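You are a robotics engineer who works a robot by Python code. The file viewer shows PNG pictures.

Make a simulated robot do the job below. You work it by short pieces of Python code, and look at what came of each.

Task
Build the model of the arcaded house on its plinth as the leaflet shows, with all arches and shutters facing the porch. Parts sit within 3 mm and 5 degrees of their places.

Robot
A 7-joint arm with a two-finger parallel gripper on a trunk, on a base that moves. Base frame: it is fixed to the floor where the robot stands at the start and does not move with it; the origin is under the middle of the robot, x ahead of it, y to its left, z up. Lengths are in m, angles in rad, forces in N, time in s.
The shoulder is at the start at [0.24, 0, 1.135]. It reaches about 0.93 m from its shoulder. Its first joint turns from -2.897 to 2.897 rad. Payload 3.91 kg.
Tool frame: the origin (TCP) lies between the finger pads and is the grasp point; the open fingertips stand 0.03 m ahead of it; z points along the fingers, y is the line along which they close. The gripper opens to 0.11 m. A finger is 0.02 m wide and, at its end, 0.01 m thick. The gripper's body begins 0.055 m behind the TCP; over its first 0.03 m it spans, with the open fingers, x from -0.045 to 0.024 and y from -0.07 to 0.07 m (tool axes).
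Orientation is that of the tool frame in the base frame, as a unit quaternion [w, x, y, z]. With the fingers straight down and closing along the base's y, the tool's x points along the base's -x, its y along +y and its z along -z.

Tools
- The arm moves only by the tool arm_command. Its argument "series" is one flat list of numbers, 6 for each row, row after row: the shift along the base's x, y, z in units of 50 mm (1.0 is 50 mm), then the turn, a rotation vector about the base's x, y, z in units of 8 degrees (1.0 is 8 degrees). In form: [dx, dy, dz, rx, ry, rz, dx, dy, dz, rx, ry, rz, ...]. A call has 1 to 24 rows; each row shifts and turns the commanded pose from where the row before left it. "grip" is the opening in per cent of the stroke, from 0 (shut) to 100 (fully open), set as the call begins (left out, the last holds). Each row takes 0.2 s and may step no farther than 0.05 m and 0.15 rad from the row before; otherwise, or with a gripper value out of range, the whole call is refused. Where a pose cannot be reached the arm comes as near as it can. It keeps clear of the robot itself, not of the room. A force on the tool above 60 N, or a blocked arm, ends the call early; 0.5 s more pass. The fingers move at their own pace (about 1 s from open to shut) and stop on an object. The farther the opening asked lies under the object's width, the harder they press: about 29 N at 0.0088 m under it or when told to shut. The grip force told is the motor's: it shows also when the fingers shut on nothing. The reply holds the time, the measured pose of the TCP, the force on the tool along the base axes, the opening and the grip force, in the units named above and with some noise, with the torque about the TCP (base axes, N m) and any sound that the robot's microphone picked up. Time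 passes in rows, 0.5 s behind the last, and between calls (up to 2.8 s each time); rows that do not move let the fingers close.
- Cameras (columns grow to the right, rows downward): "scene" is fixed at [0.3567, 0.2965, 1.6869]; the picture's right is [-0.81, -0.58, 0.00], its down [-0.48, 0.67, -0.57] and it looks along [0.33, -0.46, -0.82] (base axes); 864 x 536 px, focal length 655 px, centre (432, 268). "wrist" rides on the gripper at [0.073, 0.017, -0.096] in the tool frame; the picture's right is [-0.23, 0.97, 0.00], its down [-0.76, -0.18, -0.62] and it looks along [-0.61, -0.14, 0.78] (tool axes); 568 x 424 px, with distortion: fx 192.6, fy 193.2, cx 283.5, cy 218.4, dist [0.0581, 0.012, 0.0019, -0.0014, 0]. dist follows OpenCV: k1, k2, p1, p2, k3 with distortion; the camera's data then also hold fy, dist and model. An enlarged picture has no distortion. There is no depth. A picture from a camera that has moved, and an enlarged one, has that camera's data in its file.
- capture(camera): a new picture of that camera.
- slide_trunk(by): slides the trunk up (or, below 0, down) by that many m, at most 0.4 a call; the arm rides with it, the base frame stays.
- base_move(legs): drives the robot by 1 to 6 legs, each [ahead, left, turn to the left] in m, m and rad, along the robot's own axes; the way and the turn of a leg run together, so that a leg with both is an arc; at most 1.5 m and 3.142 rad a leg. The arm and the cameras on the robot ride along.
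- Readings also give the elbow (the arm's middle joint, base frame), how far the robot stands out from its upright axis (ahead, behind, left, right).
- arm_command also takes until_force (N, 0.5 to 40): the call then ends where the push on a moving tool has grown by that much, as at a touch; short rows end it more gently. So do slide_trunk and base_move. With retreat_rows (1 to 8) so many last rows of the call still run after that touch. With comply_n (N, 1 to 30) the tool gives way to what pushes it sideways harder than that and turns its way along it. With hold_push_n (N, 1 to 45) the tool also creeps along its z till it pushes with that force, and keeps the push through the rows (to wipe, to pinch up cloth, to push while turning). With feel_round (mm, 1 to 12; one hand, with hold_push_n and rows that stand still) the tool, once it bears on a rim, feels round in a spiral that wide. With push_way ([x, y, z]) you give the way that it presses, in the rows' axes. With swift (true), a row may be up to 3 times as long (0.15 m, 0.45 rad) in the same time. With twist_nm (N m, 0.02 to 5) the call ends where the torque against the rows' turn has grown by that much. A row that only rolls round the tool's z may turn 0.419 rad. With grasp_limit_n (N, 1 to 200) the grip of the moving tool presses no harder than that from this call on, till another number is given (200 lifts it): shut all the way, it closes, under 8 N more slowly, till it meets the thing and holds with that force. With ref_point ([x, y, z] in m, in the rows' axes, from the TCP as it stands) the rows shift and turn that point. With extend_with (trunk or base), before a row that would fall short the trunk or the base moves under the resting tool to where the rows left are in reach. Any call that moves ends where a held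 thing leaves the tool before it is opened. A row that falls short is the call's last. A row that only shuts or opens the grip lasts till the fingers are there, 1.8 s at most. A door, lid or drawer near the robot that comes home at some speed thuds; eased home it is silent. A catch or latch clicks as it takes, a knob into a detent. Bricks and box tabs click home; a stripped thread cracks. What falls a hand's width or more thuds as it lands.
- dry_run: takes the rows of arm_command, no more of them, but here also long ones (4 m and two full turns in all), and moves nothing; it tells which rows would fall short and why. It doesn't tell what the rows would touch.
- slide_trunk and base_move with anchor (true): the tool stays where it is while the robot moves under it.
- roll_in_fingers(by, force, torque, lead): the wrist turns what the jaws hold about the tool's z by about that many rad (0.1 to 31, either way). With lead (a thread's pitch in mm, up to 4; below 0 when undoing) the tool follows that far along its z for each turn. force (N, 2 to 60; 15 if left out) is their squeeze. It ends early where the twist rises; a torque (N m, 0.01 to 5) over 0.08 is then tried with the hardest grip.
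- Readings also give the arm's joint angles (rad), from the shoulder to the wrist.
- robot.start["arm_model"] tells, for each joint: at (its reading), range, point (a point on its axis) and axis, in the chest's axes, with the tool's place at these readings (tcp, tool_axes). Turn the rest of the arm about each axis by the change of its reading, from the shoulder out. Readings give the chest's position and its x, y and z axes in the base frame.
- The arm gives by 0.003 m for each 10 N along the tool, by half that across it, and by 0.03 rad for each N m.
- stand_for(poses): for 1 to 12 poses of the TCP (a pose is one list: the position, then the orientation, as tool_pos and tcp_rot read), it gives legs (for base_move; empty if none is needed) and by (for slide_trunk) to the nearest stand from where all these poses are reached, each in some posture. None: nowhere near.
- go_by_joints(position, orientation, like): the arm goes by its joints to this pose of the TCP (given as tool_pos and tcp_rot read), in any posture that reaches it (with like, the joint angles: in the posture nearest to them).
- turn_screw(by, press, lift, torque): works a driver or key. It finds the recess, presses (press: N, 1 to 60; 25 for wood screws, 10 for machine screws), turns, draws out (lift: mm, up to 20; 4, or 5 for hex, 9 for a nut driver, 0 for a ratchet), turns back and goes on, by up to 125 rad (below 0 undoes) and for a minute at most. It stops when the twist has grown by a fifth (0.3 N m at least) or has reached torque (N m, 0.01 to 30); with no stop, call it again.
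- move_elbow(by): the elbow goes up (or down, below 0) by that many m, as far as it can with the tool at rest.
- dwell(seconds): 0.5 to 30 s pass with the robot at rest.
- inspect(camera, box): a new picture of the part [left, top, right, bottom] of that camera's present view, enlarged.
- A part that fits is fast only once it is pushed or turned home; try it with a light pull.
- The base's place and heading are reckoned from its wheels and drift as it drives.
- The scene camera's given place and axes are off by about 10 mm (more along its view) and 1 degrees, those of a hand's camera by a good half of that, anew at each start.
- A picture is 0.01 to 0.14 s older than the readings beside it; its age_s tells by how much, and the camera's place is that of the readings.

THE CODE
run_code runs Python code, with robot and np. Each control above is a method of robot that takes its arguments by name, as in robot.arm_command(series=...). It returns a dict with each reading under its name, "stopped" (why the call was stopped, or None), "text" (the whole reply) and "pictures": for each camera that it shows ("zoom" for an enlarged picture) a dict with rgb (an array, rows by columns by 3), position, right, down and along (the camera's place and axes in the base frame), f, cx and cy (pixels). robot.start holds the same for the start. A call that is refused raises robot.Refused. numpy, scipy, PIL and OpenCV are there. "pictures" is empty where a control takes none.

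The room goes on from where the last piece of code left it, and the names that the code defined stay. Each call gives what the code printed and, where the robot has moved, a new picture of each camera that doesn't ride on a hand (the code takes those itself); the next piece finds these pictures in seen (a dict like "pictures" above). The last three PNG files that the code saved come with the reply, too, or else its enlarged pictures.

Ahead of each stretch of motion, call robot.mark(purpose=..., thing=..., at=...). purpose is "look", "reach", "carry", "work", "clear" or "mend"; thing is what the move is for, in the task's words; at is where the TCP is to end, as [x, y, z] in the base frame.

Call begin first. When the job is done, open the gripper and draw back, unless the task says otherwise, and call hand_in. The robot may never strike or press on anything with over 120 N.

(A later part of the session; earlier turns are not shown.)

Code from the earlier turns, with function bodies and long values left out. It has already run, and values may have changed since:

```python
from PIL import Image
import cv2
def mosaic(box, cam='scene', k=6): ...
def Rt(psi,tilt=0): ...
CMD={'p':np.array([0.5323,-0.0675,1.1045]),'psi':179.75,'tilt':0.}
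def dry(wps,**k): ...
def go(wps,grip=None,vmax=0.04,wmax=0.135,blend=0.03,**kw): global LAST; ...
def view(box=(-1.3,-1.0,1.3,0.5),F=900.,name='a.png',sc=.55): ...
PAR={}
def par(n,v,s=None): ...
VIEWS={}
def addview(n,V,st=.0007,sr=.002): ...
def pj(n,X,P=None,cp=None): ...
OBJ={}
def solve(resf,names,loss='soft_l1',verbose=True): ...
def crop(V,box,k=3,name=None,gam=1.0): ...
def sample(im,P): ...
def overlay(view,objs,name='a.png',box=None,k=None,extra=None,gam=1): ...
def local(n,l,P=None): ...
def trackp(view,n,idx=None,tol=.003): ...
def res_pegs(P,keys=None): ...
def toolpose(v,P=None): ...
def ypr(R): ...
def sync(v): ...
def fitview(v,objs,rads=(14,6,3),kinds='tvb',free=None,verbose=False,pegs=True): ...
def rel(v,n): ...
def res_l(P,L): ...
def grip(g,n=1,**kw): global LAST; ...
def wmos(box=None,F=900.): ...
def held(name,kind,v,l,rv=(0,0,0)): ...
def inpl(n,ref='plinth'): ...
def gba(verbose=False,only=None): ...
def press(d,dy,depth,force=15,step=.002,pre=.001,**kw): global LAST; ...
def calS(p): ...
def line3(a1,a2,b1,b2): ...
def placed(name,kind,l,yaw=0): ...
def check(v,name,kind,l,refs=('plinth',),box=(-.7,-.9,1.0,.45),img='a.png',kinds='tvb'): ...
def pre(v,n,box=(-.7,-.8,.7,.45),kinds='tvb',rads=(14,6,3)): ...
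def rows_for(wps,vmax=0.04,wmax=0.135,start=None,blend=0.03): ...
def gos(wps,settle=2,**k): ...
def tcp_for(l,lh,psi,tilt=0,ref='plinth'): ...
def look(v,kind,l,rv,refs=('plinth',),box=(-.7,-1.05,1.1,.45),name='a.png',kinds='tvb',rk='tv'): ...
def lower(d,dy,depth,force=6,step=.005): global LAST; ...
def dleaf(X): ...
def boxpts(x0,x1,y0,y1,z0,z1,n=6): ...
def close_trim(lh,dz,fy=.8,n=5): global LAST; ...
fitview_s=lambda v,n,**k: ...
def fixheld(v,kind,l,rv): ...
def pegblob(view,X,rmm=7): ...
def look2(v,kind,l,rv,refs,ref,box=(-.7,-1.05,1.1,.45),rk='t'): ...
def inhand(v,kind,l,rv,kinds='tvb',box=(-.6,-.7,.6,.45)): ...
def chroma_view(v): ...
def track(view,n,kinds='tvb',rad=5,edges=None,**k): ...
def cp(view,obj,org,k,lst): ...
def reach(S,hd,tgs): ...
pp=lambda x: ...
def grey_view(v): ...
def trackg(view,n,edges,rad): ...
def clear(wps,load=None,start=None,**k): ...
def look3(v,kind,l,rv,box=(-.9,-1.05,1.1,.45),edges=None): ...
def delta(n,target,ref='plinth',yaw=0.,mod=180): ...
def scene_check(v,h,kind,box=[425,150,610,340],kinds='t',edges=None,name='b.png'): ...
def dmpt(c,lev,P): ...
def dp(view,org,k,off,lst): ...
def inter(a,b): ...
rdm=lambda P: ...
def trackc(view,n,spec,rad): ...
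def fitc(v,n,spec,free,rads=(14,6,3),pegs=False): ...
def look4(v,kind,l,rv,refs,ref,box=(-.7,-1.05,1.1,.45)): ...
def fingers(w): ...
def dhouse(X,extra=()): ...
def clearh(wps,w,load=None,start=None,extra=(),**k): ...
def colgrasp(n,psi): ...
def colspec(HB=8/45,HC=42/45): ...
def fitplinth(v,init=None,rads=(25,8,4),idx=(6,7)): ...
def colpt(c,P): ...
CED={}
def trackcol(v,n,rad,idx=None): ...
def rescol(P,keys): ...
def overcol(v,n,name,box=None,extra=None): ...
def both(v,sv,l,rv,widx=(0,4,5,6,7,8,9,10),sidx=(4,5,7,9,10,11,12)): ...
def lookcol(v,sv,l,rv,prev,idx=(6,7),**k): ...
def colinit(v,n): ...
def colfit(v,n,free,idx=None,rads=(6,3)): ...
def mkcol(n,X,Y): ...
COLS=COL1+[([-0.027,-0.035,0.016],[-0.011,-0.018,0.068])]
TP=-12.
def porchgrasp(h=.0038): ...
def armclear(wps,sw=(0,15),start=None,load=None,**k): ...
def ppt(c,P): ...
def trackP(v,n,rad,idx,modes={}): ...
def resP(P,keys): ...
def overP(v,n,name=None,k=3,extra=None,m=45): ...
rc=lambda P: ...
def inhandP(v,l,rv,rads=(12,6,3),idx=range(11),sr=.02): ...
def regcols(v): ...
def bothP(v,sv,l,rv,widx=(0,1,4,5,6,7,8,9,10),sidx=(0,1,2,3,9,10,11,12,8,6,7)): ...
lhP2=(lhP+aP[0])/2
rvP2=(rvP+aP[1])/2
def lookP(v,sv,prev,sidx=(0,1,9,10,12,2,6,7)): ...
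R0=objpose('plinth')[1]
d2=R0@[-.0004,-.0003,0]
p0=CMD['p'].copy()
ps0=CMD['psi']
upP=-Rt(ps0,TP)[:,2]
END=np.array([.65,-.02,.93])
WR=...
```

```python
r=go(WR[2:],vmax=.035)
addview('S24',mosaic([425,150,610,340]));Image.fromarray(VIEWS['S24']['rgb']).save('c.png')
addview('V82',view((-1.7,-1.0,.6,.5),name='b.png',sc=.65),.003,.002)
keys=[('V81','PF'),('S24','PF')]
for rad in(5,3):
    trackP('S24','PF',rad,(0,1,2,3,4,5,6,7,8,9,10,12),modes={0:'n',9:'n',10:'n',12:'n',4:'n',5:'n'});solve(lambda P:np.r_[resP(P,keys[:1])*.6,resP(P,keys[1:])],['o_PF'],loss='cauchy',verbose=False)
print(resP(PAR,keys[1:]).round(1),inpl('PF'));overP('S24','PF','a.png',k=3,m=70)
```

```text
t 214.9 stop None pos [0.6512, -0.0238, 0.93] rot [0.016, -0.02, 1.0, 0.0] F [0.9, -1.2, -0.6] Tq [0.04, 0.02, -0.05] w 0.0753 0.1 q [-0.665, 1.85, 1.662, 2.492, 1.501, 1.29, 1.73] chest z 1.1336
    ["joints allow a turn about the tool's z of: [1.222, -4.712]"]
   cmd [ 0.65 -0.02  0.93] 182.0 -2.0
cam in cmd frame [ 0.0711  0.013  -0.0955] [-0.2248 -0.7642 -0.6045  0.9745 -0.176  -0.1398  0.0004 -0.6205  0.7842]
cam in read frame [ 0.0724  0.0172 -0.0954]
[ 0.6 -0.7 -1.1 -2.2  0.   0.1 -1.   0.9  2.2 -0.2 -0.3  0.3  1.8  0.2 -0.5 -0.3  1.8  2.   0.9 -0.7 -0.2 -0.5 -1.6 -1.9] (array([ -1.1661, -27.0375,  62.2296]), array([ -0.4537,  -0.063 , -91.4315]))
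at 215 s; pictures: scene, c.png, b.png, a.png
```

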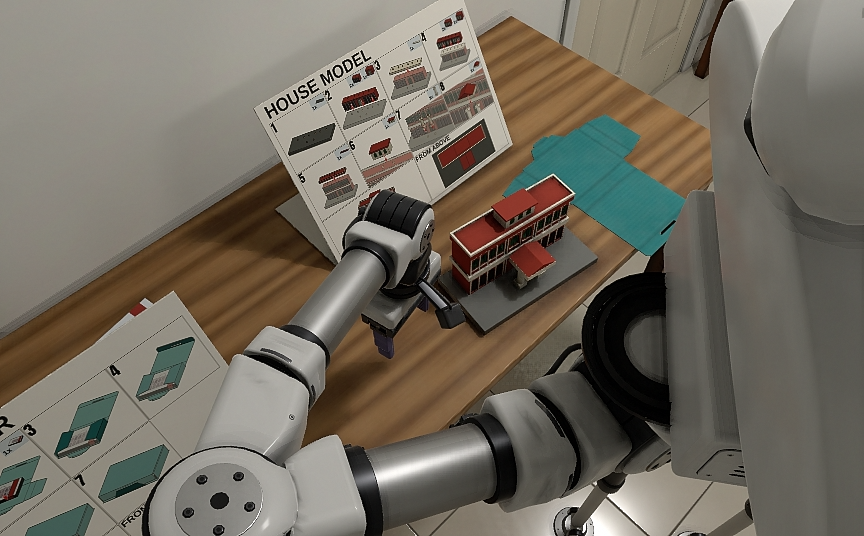

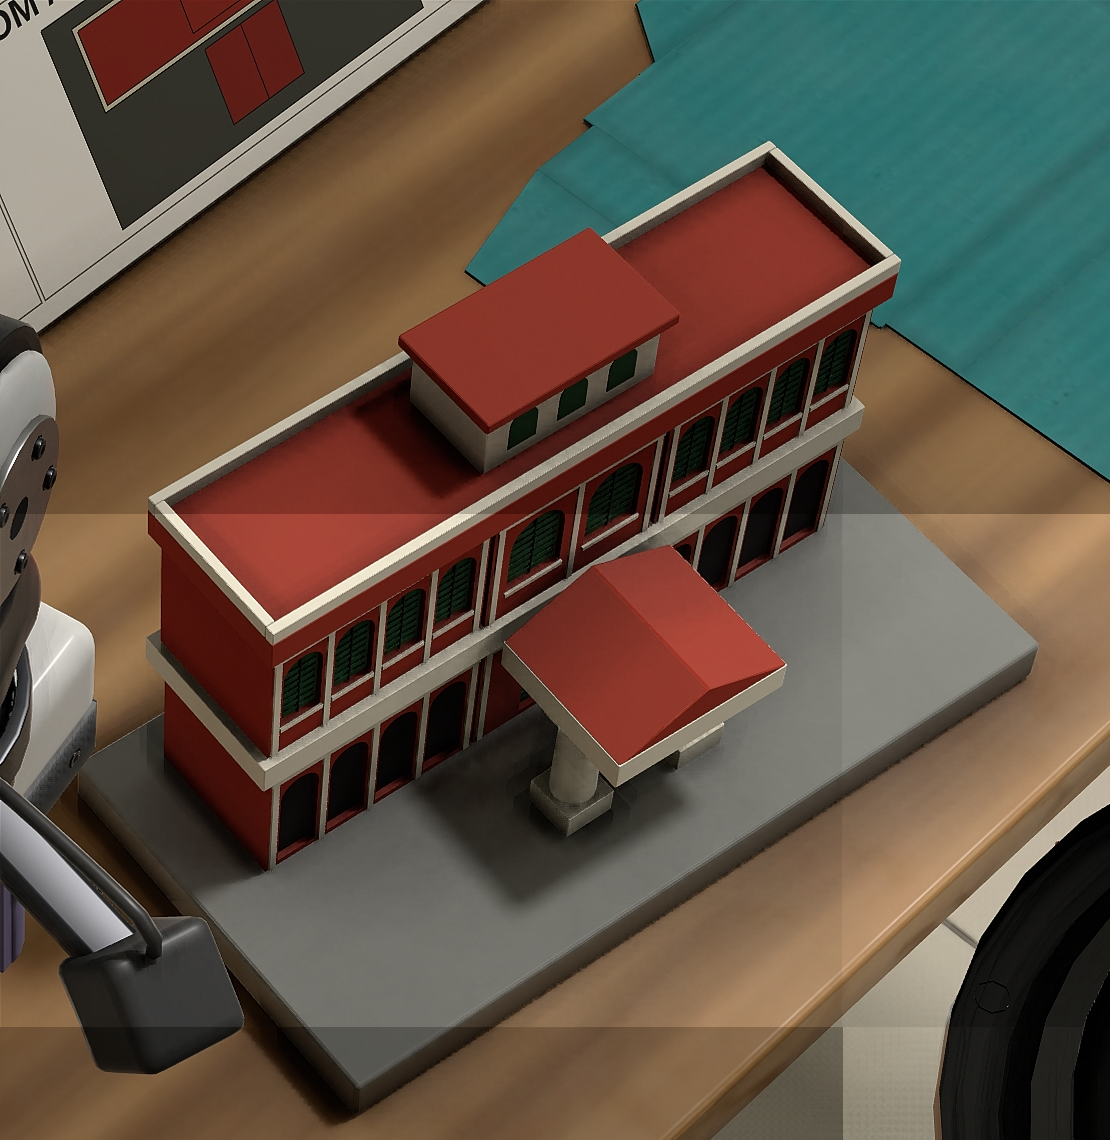

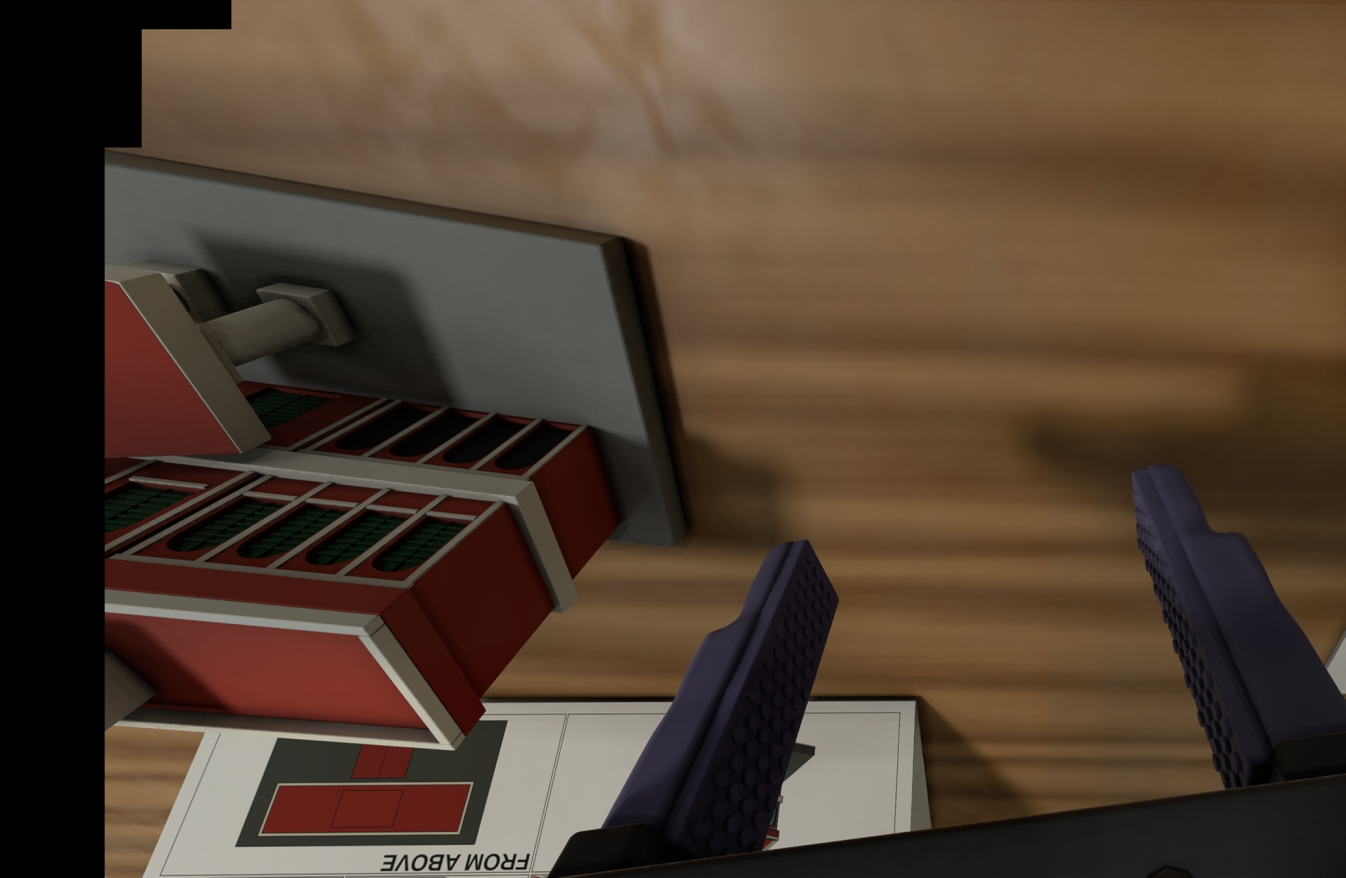

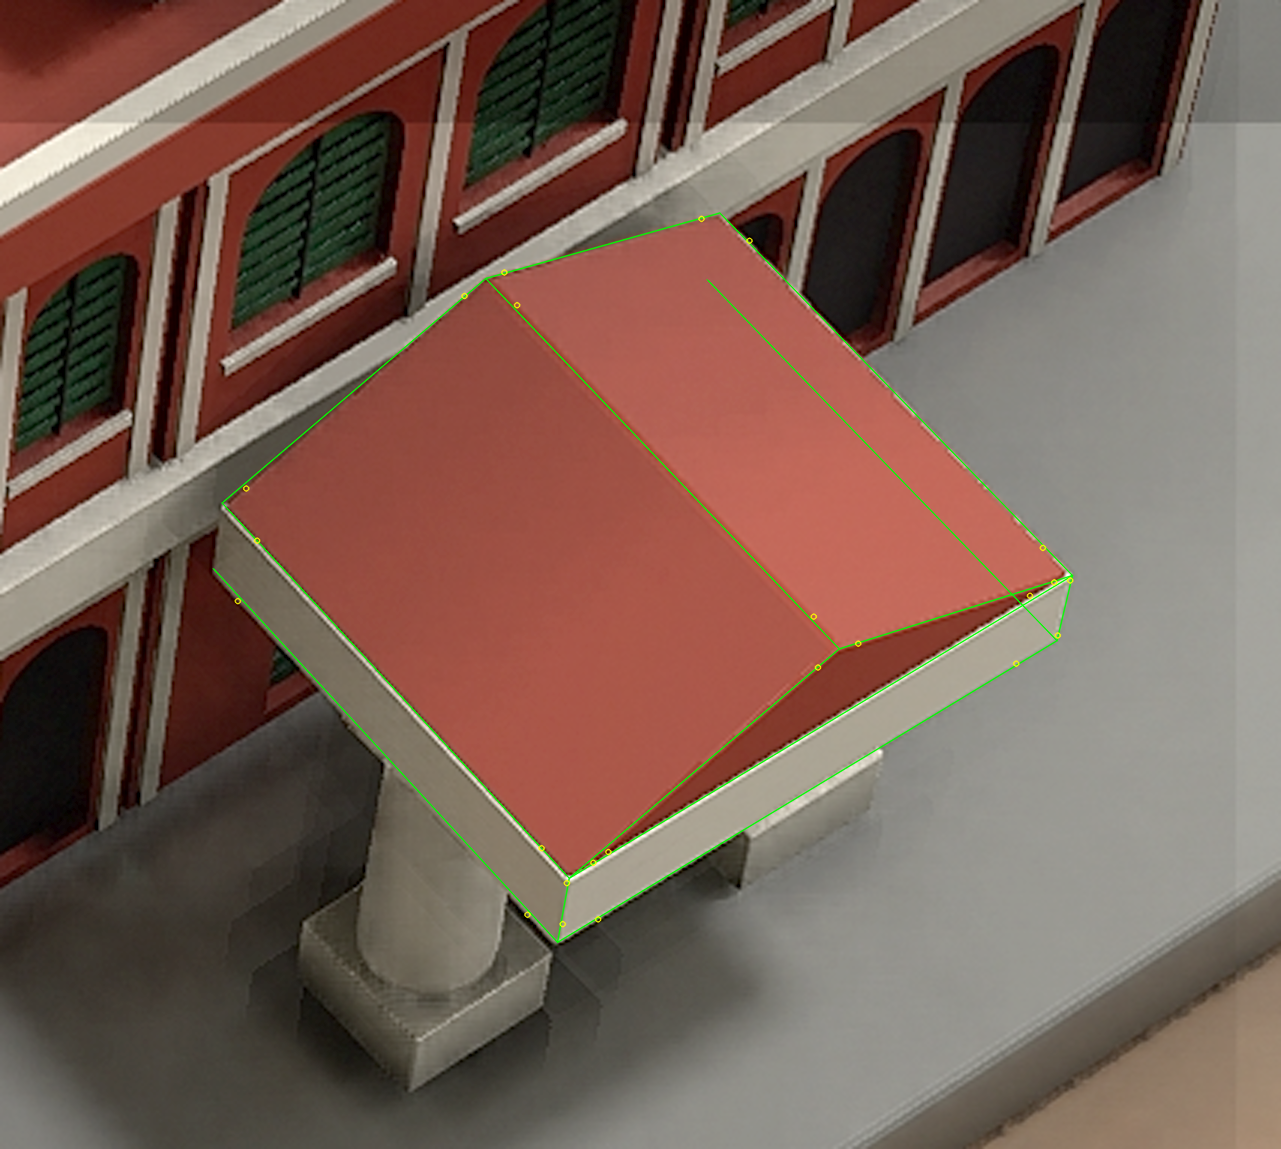

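```python
S=mosaic([150,230,240,310])
A=VIEWS['S17']['rgb'];B=S['rgb']
Image.fromarray(np.hstack([A[300:,:330],B[300:,:330]])).resize((1980,540),Image.LANCZOS).save('a.png')
now=robot.capture(camera='scene')['pictures']['scene']['rgb'];st=robot.start['pictures']['scene']['rgb']
g=lambda x:cv2.cvtColor(x,cv2.COLOR_RGB2GRAY)
Image.fromarray(np.dstack([g(st),g(now),g(now)])).resize((1728,1072),Image.LANCZOS).save('b.png')
def shift(a,b,box):
    x0,y0,x1,y1=box;w=np.eye(2,3,dtype='f4')
    cc,w=cv2.findTransformECC(g(a)[y0:y1,x0:x1].astype('f4'),g(b)[y0:y1,x0:x1].astype('f4'),w,cv2.MOTION_TRANSLATION);return w[:,2].round(2),round(cc,3)
for nm,bx in dict(dormer=(400,230,690,470),roofL=(140,480,330,680),roofR=(740,140,910,400),gL=(260,760,470,880),plinth=(880,560,1050,760),colL=(525,770,590,840)).items(): print(nm,shift(VIEWS['S19']['rgb'],VIEWS['S24']['rgb'],bx))
for nm,bx in dict(leaf2=(30,320,200,440),leaf1=(260,20,500,180),carton=(560,110,690,170),book=(95,295,150,325)).items():
    try: print(nm,shift(st,now,bx))
    except Exception as e: print(nm,'x')
V=VIEWS['V82'];crop(V,[160,380,620,740],3,'c.png',gam=.55);
```

```text
dormer (array([-0.01, -0.01], dtype=float32), 0.999)
roofL (array([-0.03,  0.  ], dtype=float32), 0.997)
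roofR (array([0.01, 0.01], dtype=float32), 1.0)
gL (array([-0.2 ,  0.19], dtype=float32), 0.88)
plinth (array([0.02, 0.02], dtype=float32), 1.0)
colL (array([0.1 , 4.42], dtype=float32), 0.78)
leaf2 (array([-0.01, -0.02], dtype=float32), 0.998)
leaf1 (array([-0.02,  0.03], dtype=float32), 0.993)
carton x
book (array([-0.03, -0.01], dtype=float32), 1.0)
at 215 s; pictures: a.png, b.png, c.png
```

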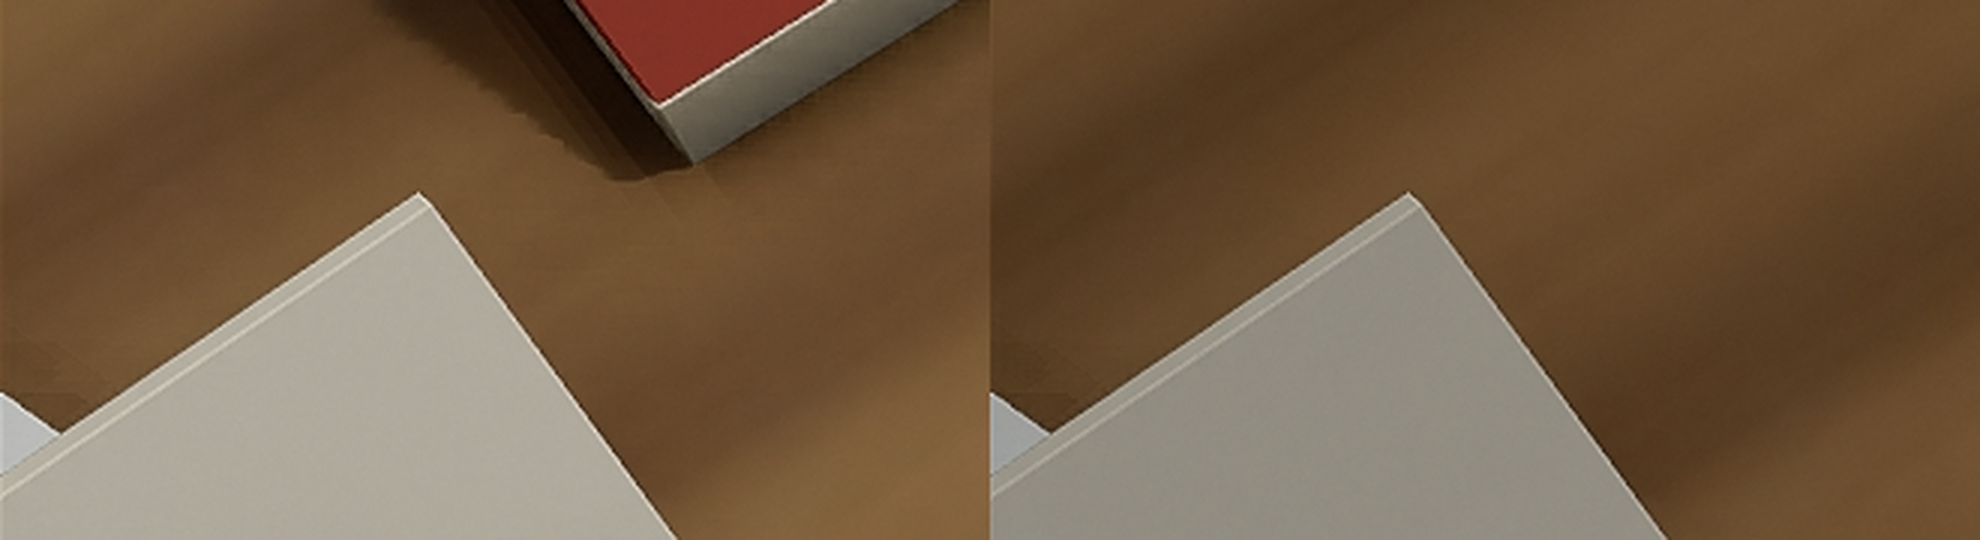

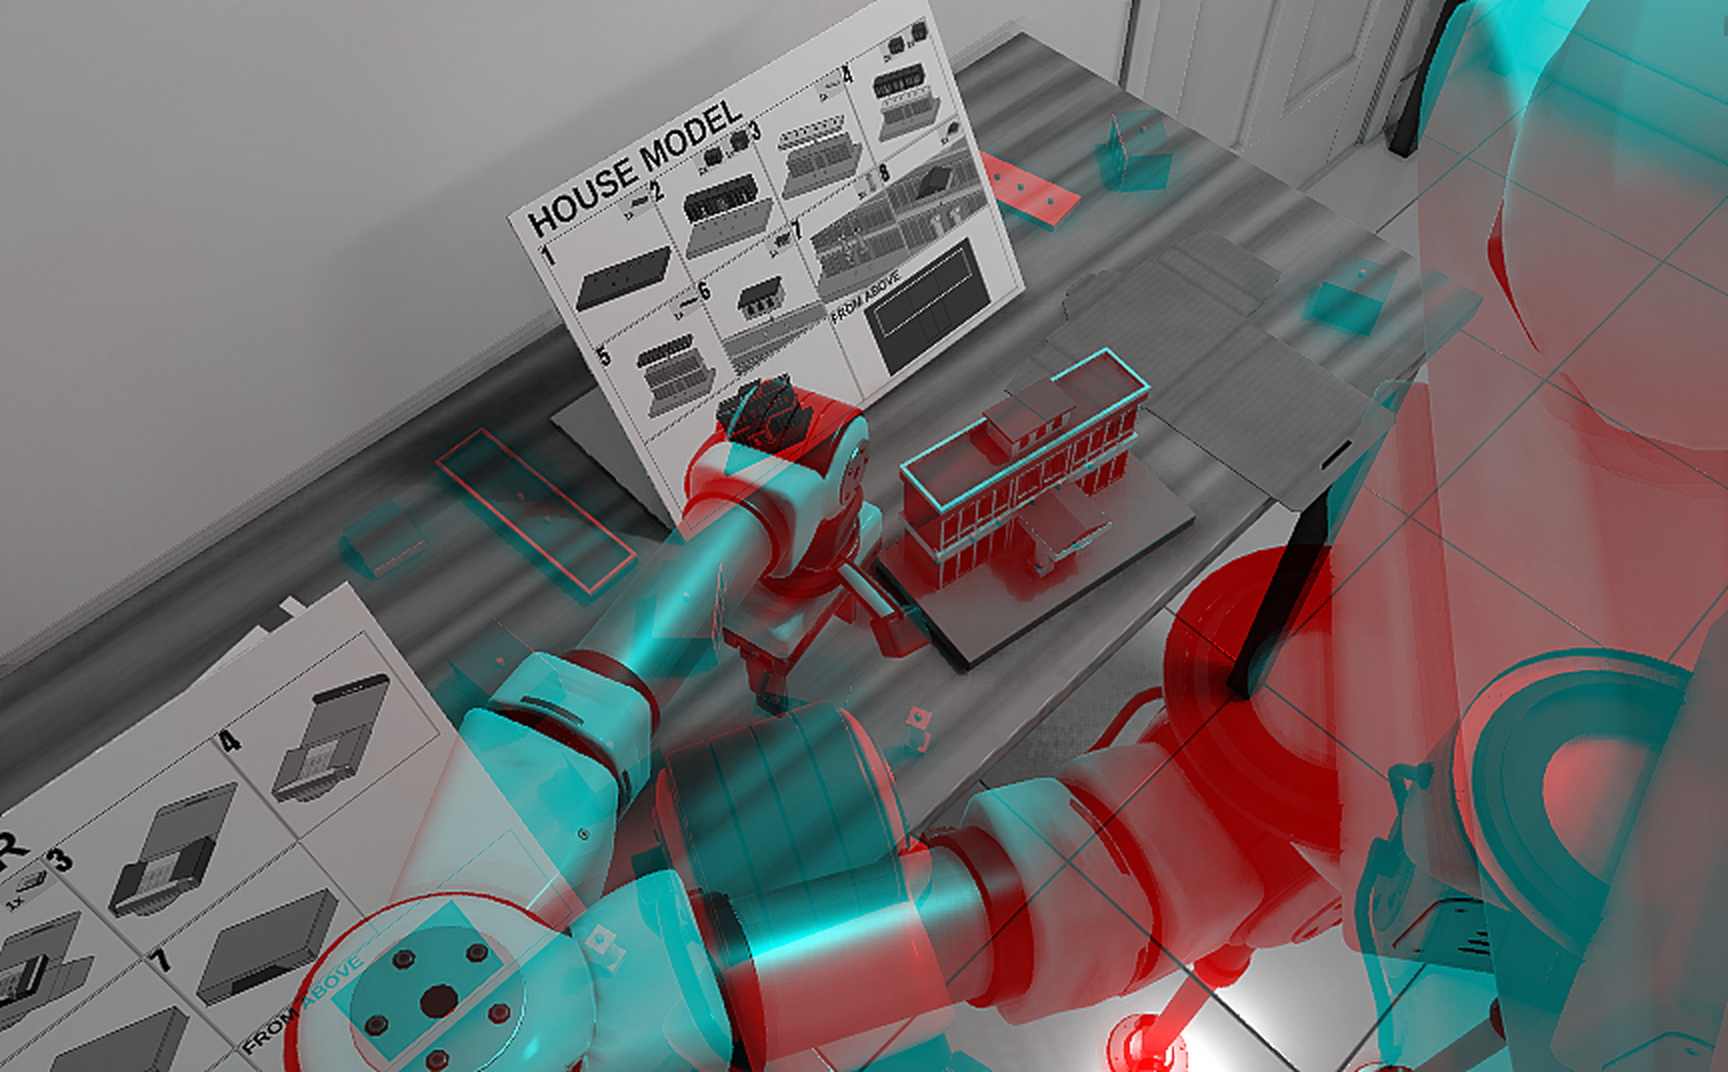

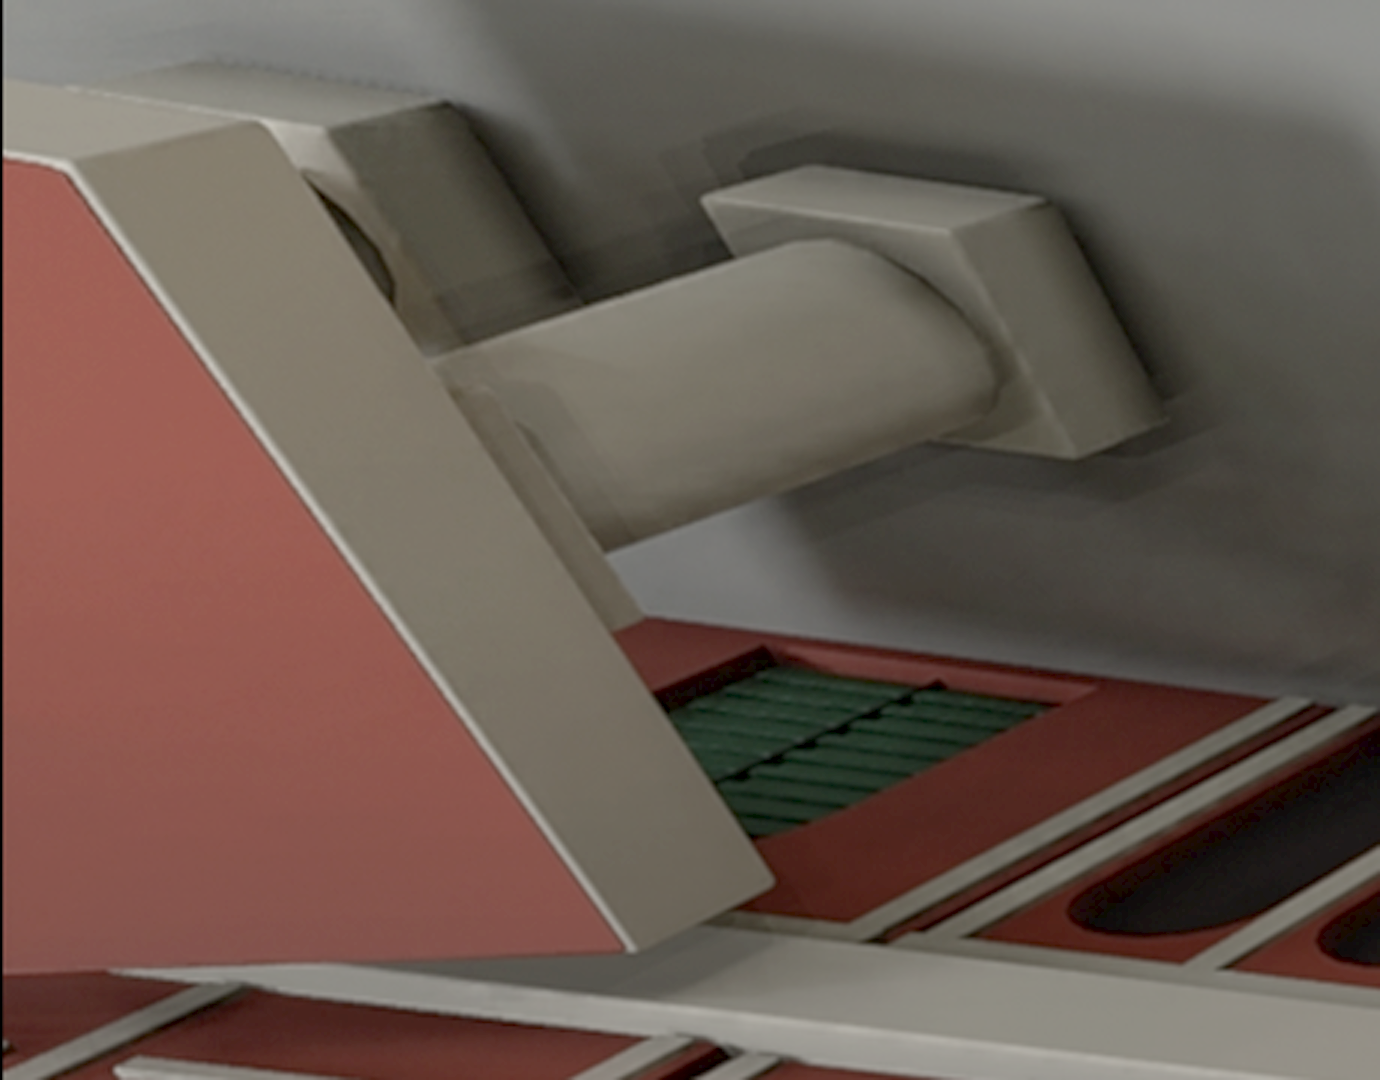

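```python
for sv in('S19','S24'):
    trackcol(sv,'cL',5,idx=(4,5,7,9,10,11,12));print(sv,[e[3] for e in CED[sv,'cL']],rescol(PAR,[(sv,'cL')]).round(1))
    trackcol(sv,'cR',5,idx=(4,5,9,10));print(sv,[e[3] for e in CED[sv,'cR']],rescol(PAR,[(sv,'cR')]).round(1))
Image.fromarray(np.hstack([crop(VIEWS[s],[500,660,750,860],3,gam=.6) for s in('S19','S24')])).save('b.png')
# side view: register on the left column and plinth, then roof edges
PAR['v_V82']=PAR['v_V73'].copy()
bx=np.array([160,380]);cl=lambda u:(np.array(u)+.5)/3-.5+bx
cc={(1,1,'F'):cl((700,201)),(1,-1,'F'):cl((950,235)),(-1,-1,'F'):cl((1077,459)),(1,-1,'B'):cl((1052,199)),(1,1,'B'):cl((812,166)),(-1,-1,'B'):cl((1168,421)),(-1,-1,'C'):cl((647,616))}
ccR={(1,-1,'B'):cl((452,101)),(1,-1,'F'):cl((327,128)),(1,1,'B'):cl((203,63))}
f1=lambda P:np.r_[np.concatenate([pj('V82',local('cL',colpt(c,P),P),P)[0]-u for c,u in cc.items()]),np.concatenate([pj('V82',local('cR',colpt(c,P),P),P)[0]-u for c,u in ccR.items()])]
solve(f1,['v_V82']);print(f1(PAR).round(1))
cp={(1,-1,0):cl((264,120)),(1,-1,1):cl((75,164)),(-1,-1,0):cl((777,883)),(-1,-1,1):cl((637,953))}
f2=lambda P:np.concatenate([pj('V82',local('PF',ppt(c,P),P),P)[0]-u for c,u in cp.items()])
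print(f2(PAR).round(1))
solve(lambda P:np.r_[f2(P),resP(P,keys[:1])*.3,resP(P,keys[1:])*.5],['o_PF'],verbose=False);print(f2(PAR).round(1),inpl('PF'))
```

```text
S19 [4, 5, 7, 9, 10, 11, 12] [ 6.5  6.3 -0.5 -0.3 -0.8 -0.8 -1.6 -0.2  0.7  0.2  0.3  1.7  0.3  0.7]
S19 [4, 5, 9, 10] [ 5.1  6.5 -0.9 -0.5 -2.1 -2.1  0.4 -0.6]
S24 [4, 5, 7, 9, 10, 11, 12] [-0.9 -0.7  1.1  1.8 -0.9 -0.6 -0.4 -0.4  0.1  0.3  0.2  1.7  0.8  0.8]
S24 [4, 5, 9, 10] [-1.6 -1.4 -0.7 -0.3 -1.8 -2.4 -0.1 -0.6]
v_V82 [-0.3  2.7  2.5 -1.3  1.5  0.1] +- [0.6 0.8 0.8 1.8 1.7 1.8] 
[ 0.3 -1.3  0.3 -1.1  0.5 -0.4 -0.6  0.6 -1.1  0.3  0.3  0.2  0.7  0.5 -0.3  0.1  0.7  0.5 -2.  -0. ]
[-7.5 -0.8 -9.6 -0.6 -4.9  0.1 -4.7 -0.2]
[-0.   0.5 -0.7  0.5 -0.9 -0.1  0.2 -0.7] (array([ -0.8233, -26.5846,  61.4302]), array([  0.1582,  -0.364 , -91.5352]))
at 215 s; pictures: b.png
```

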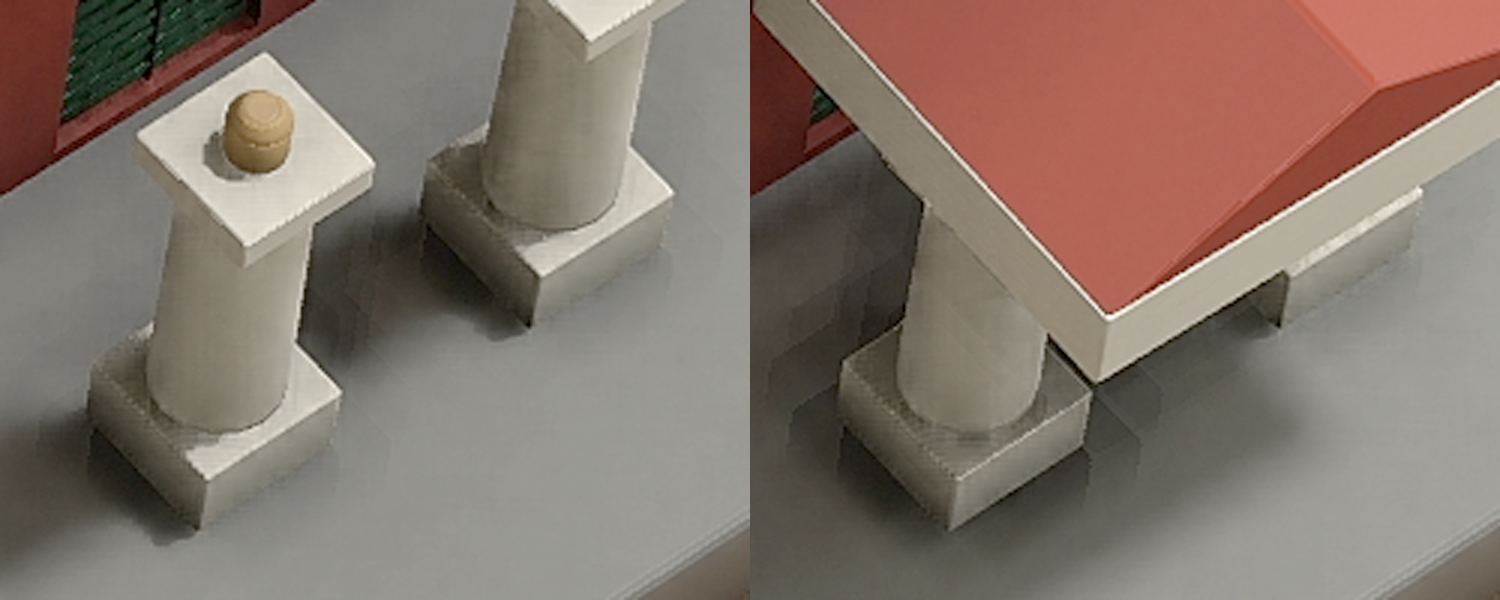

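Request:
hand_in()

```text
Handed in.
```

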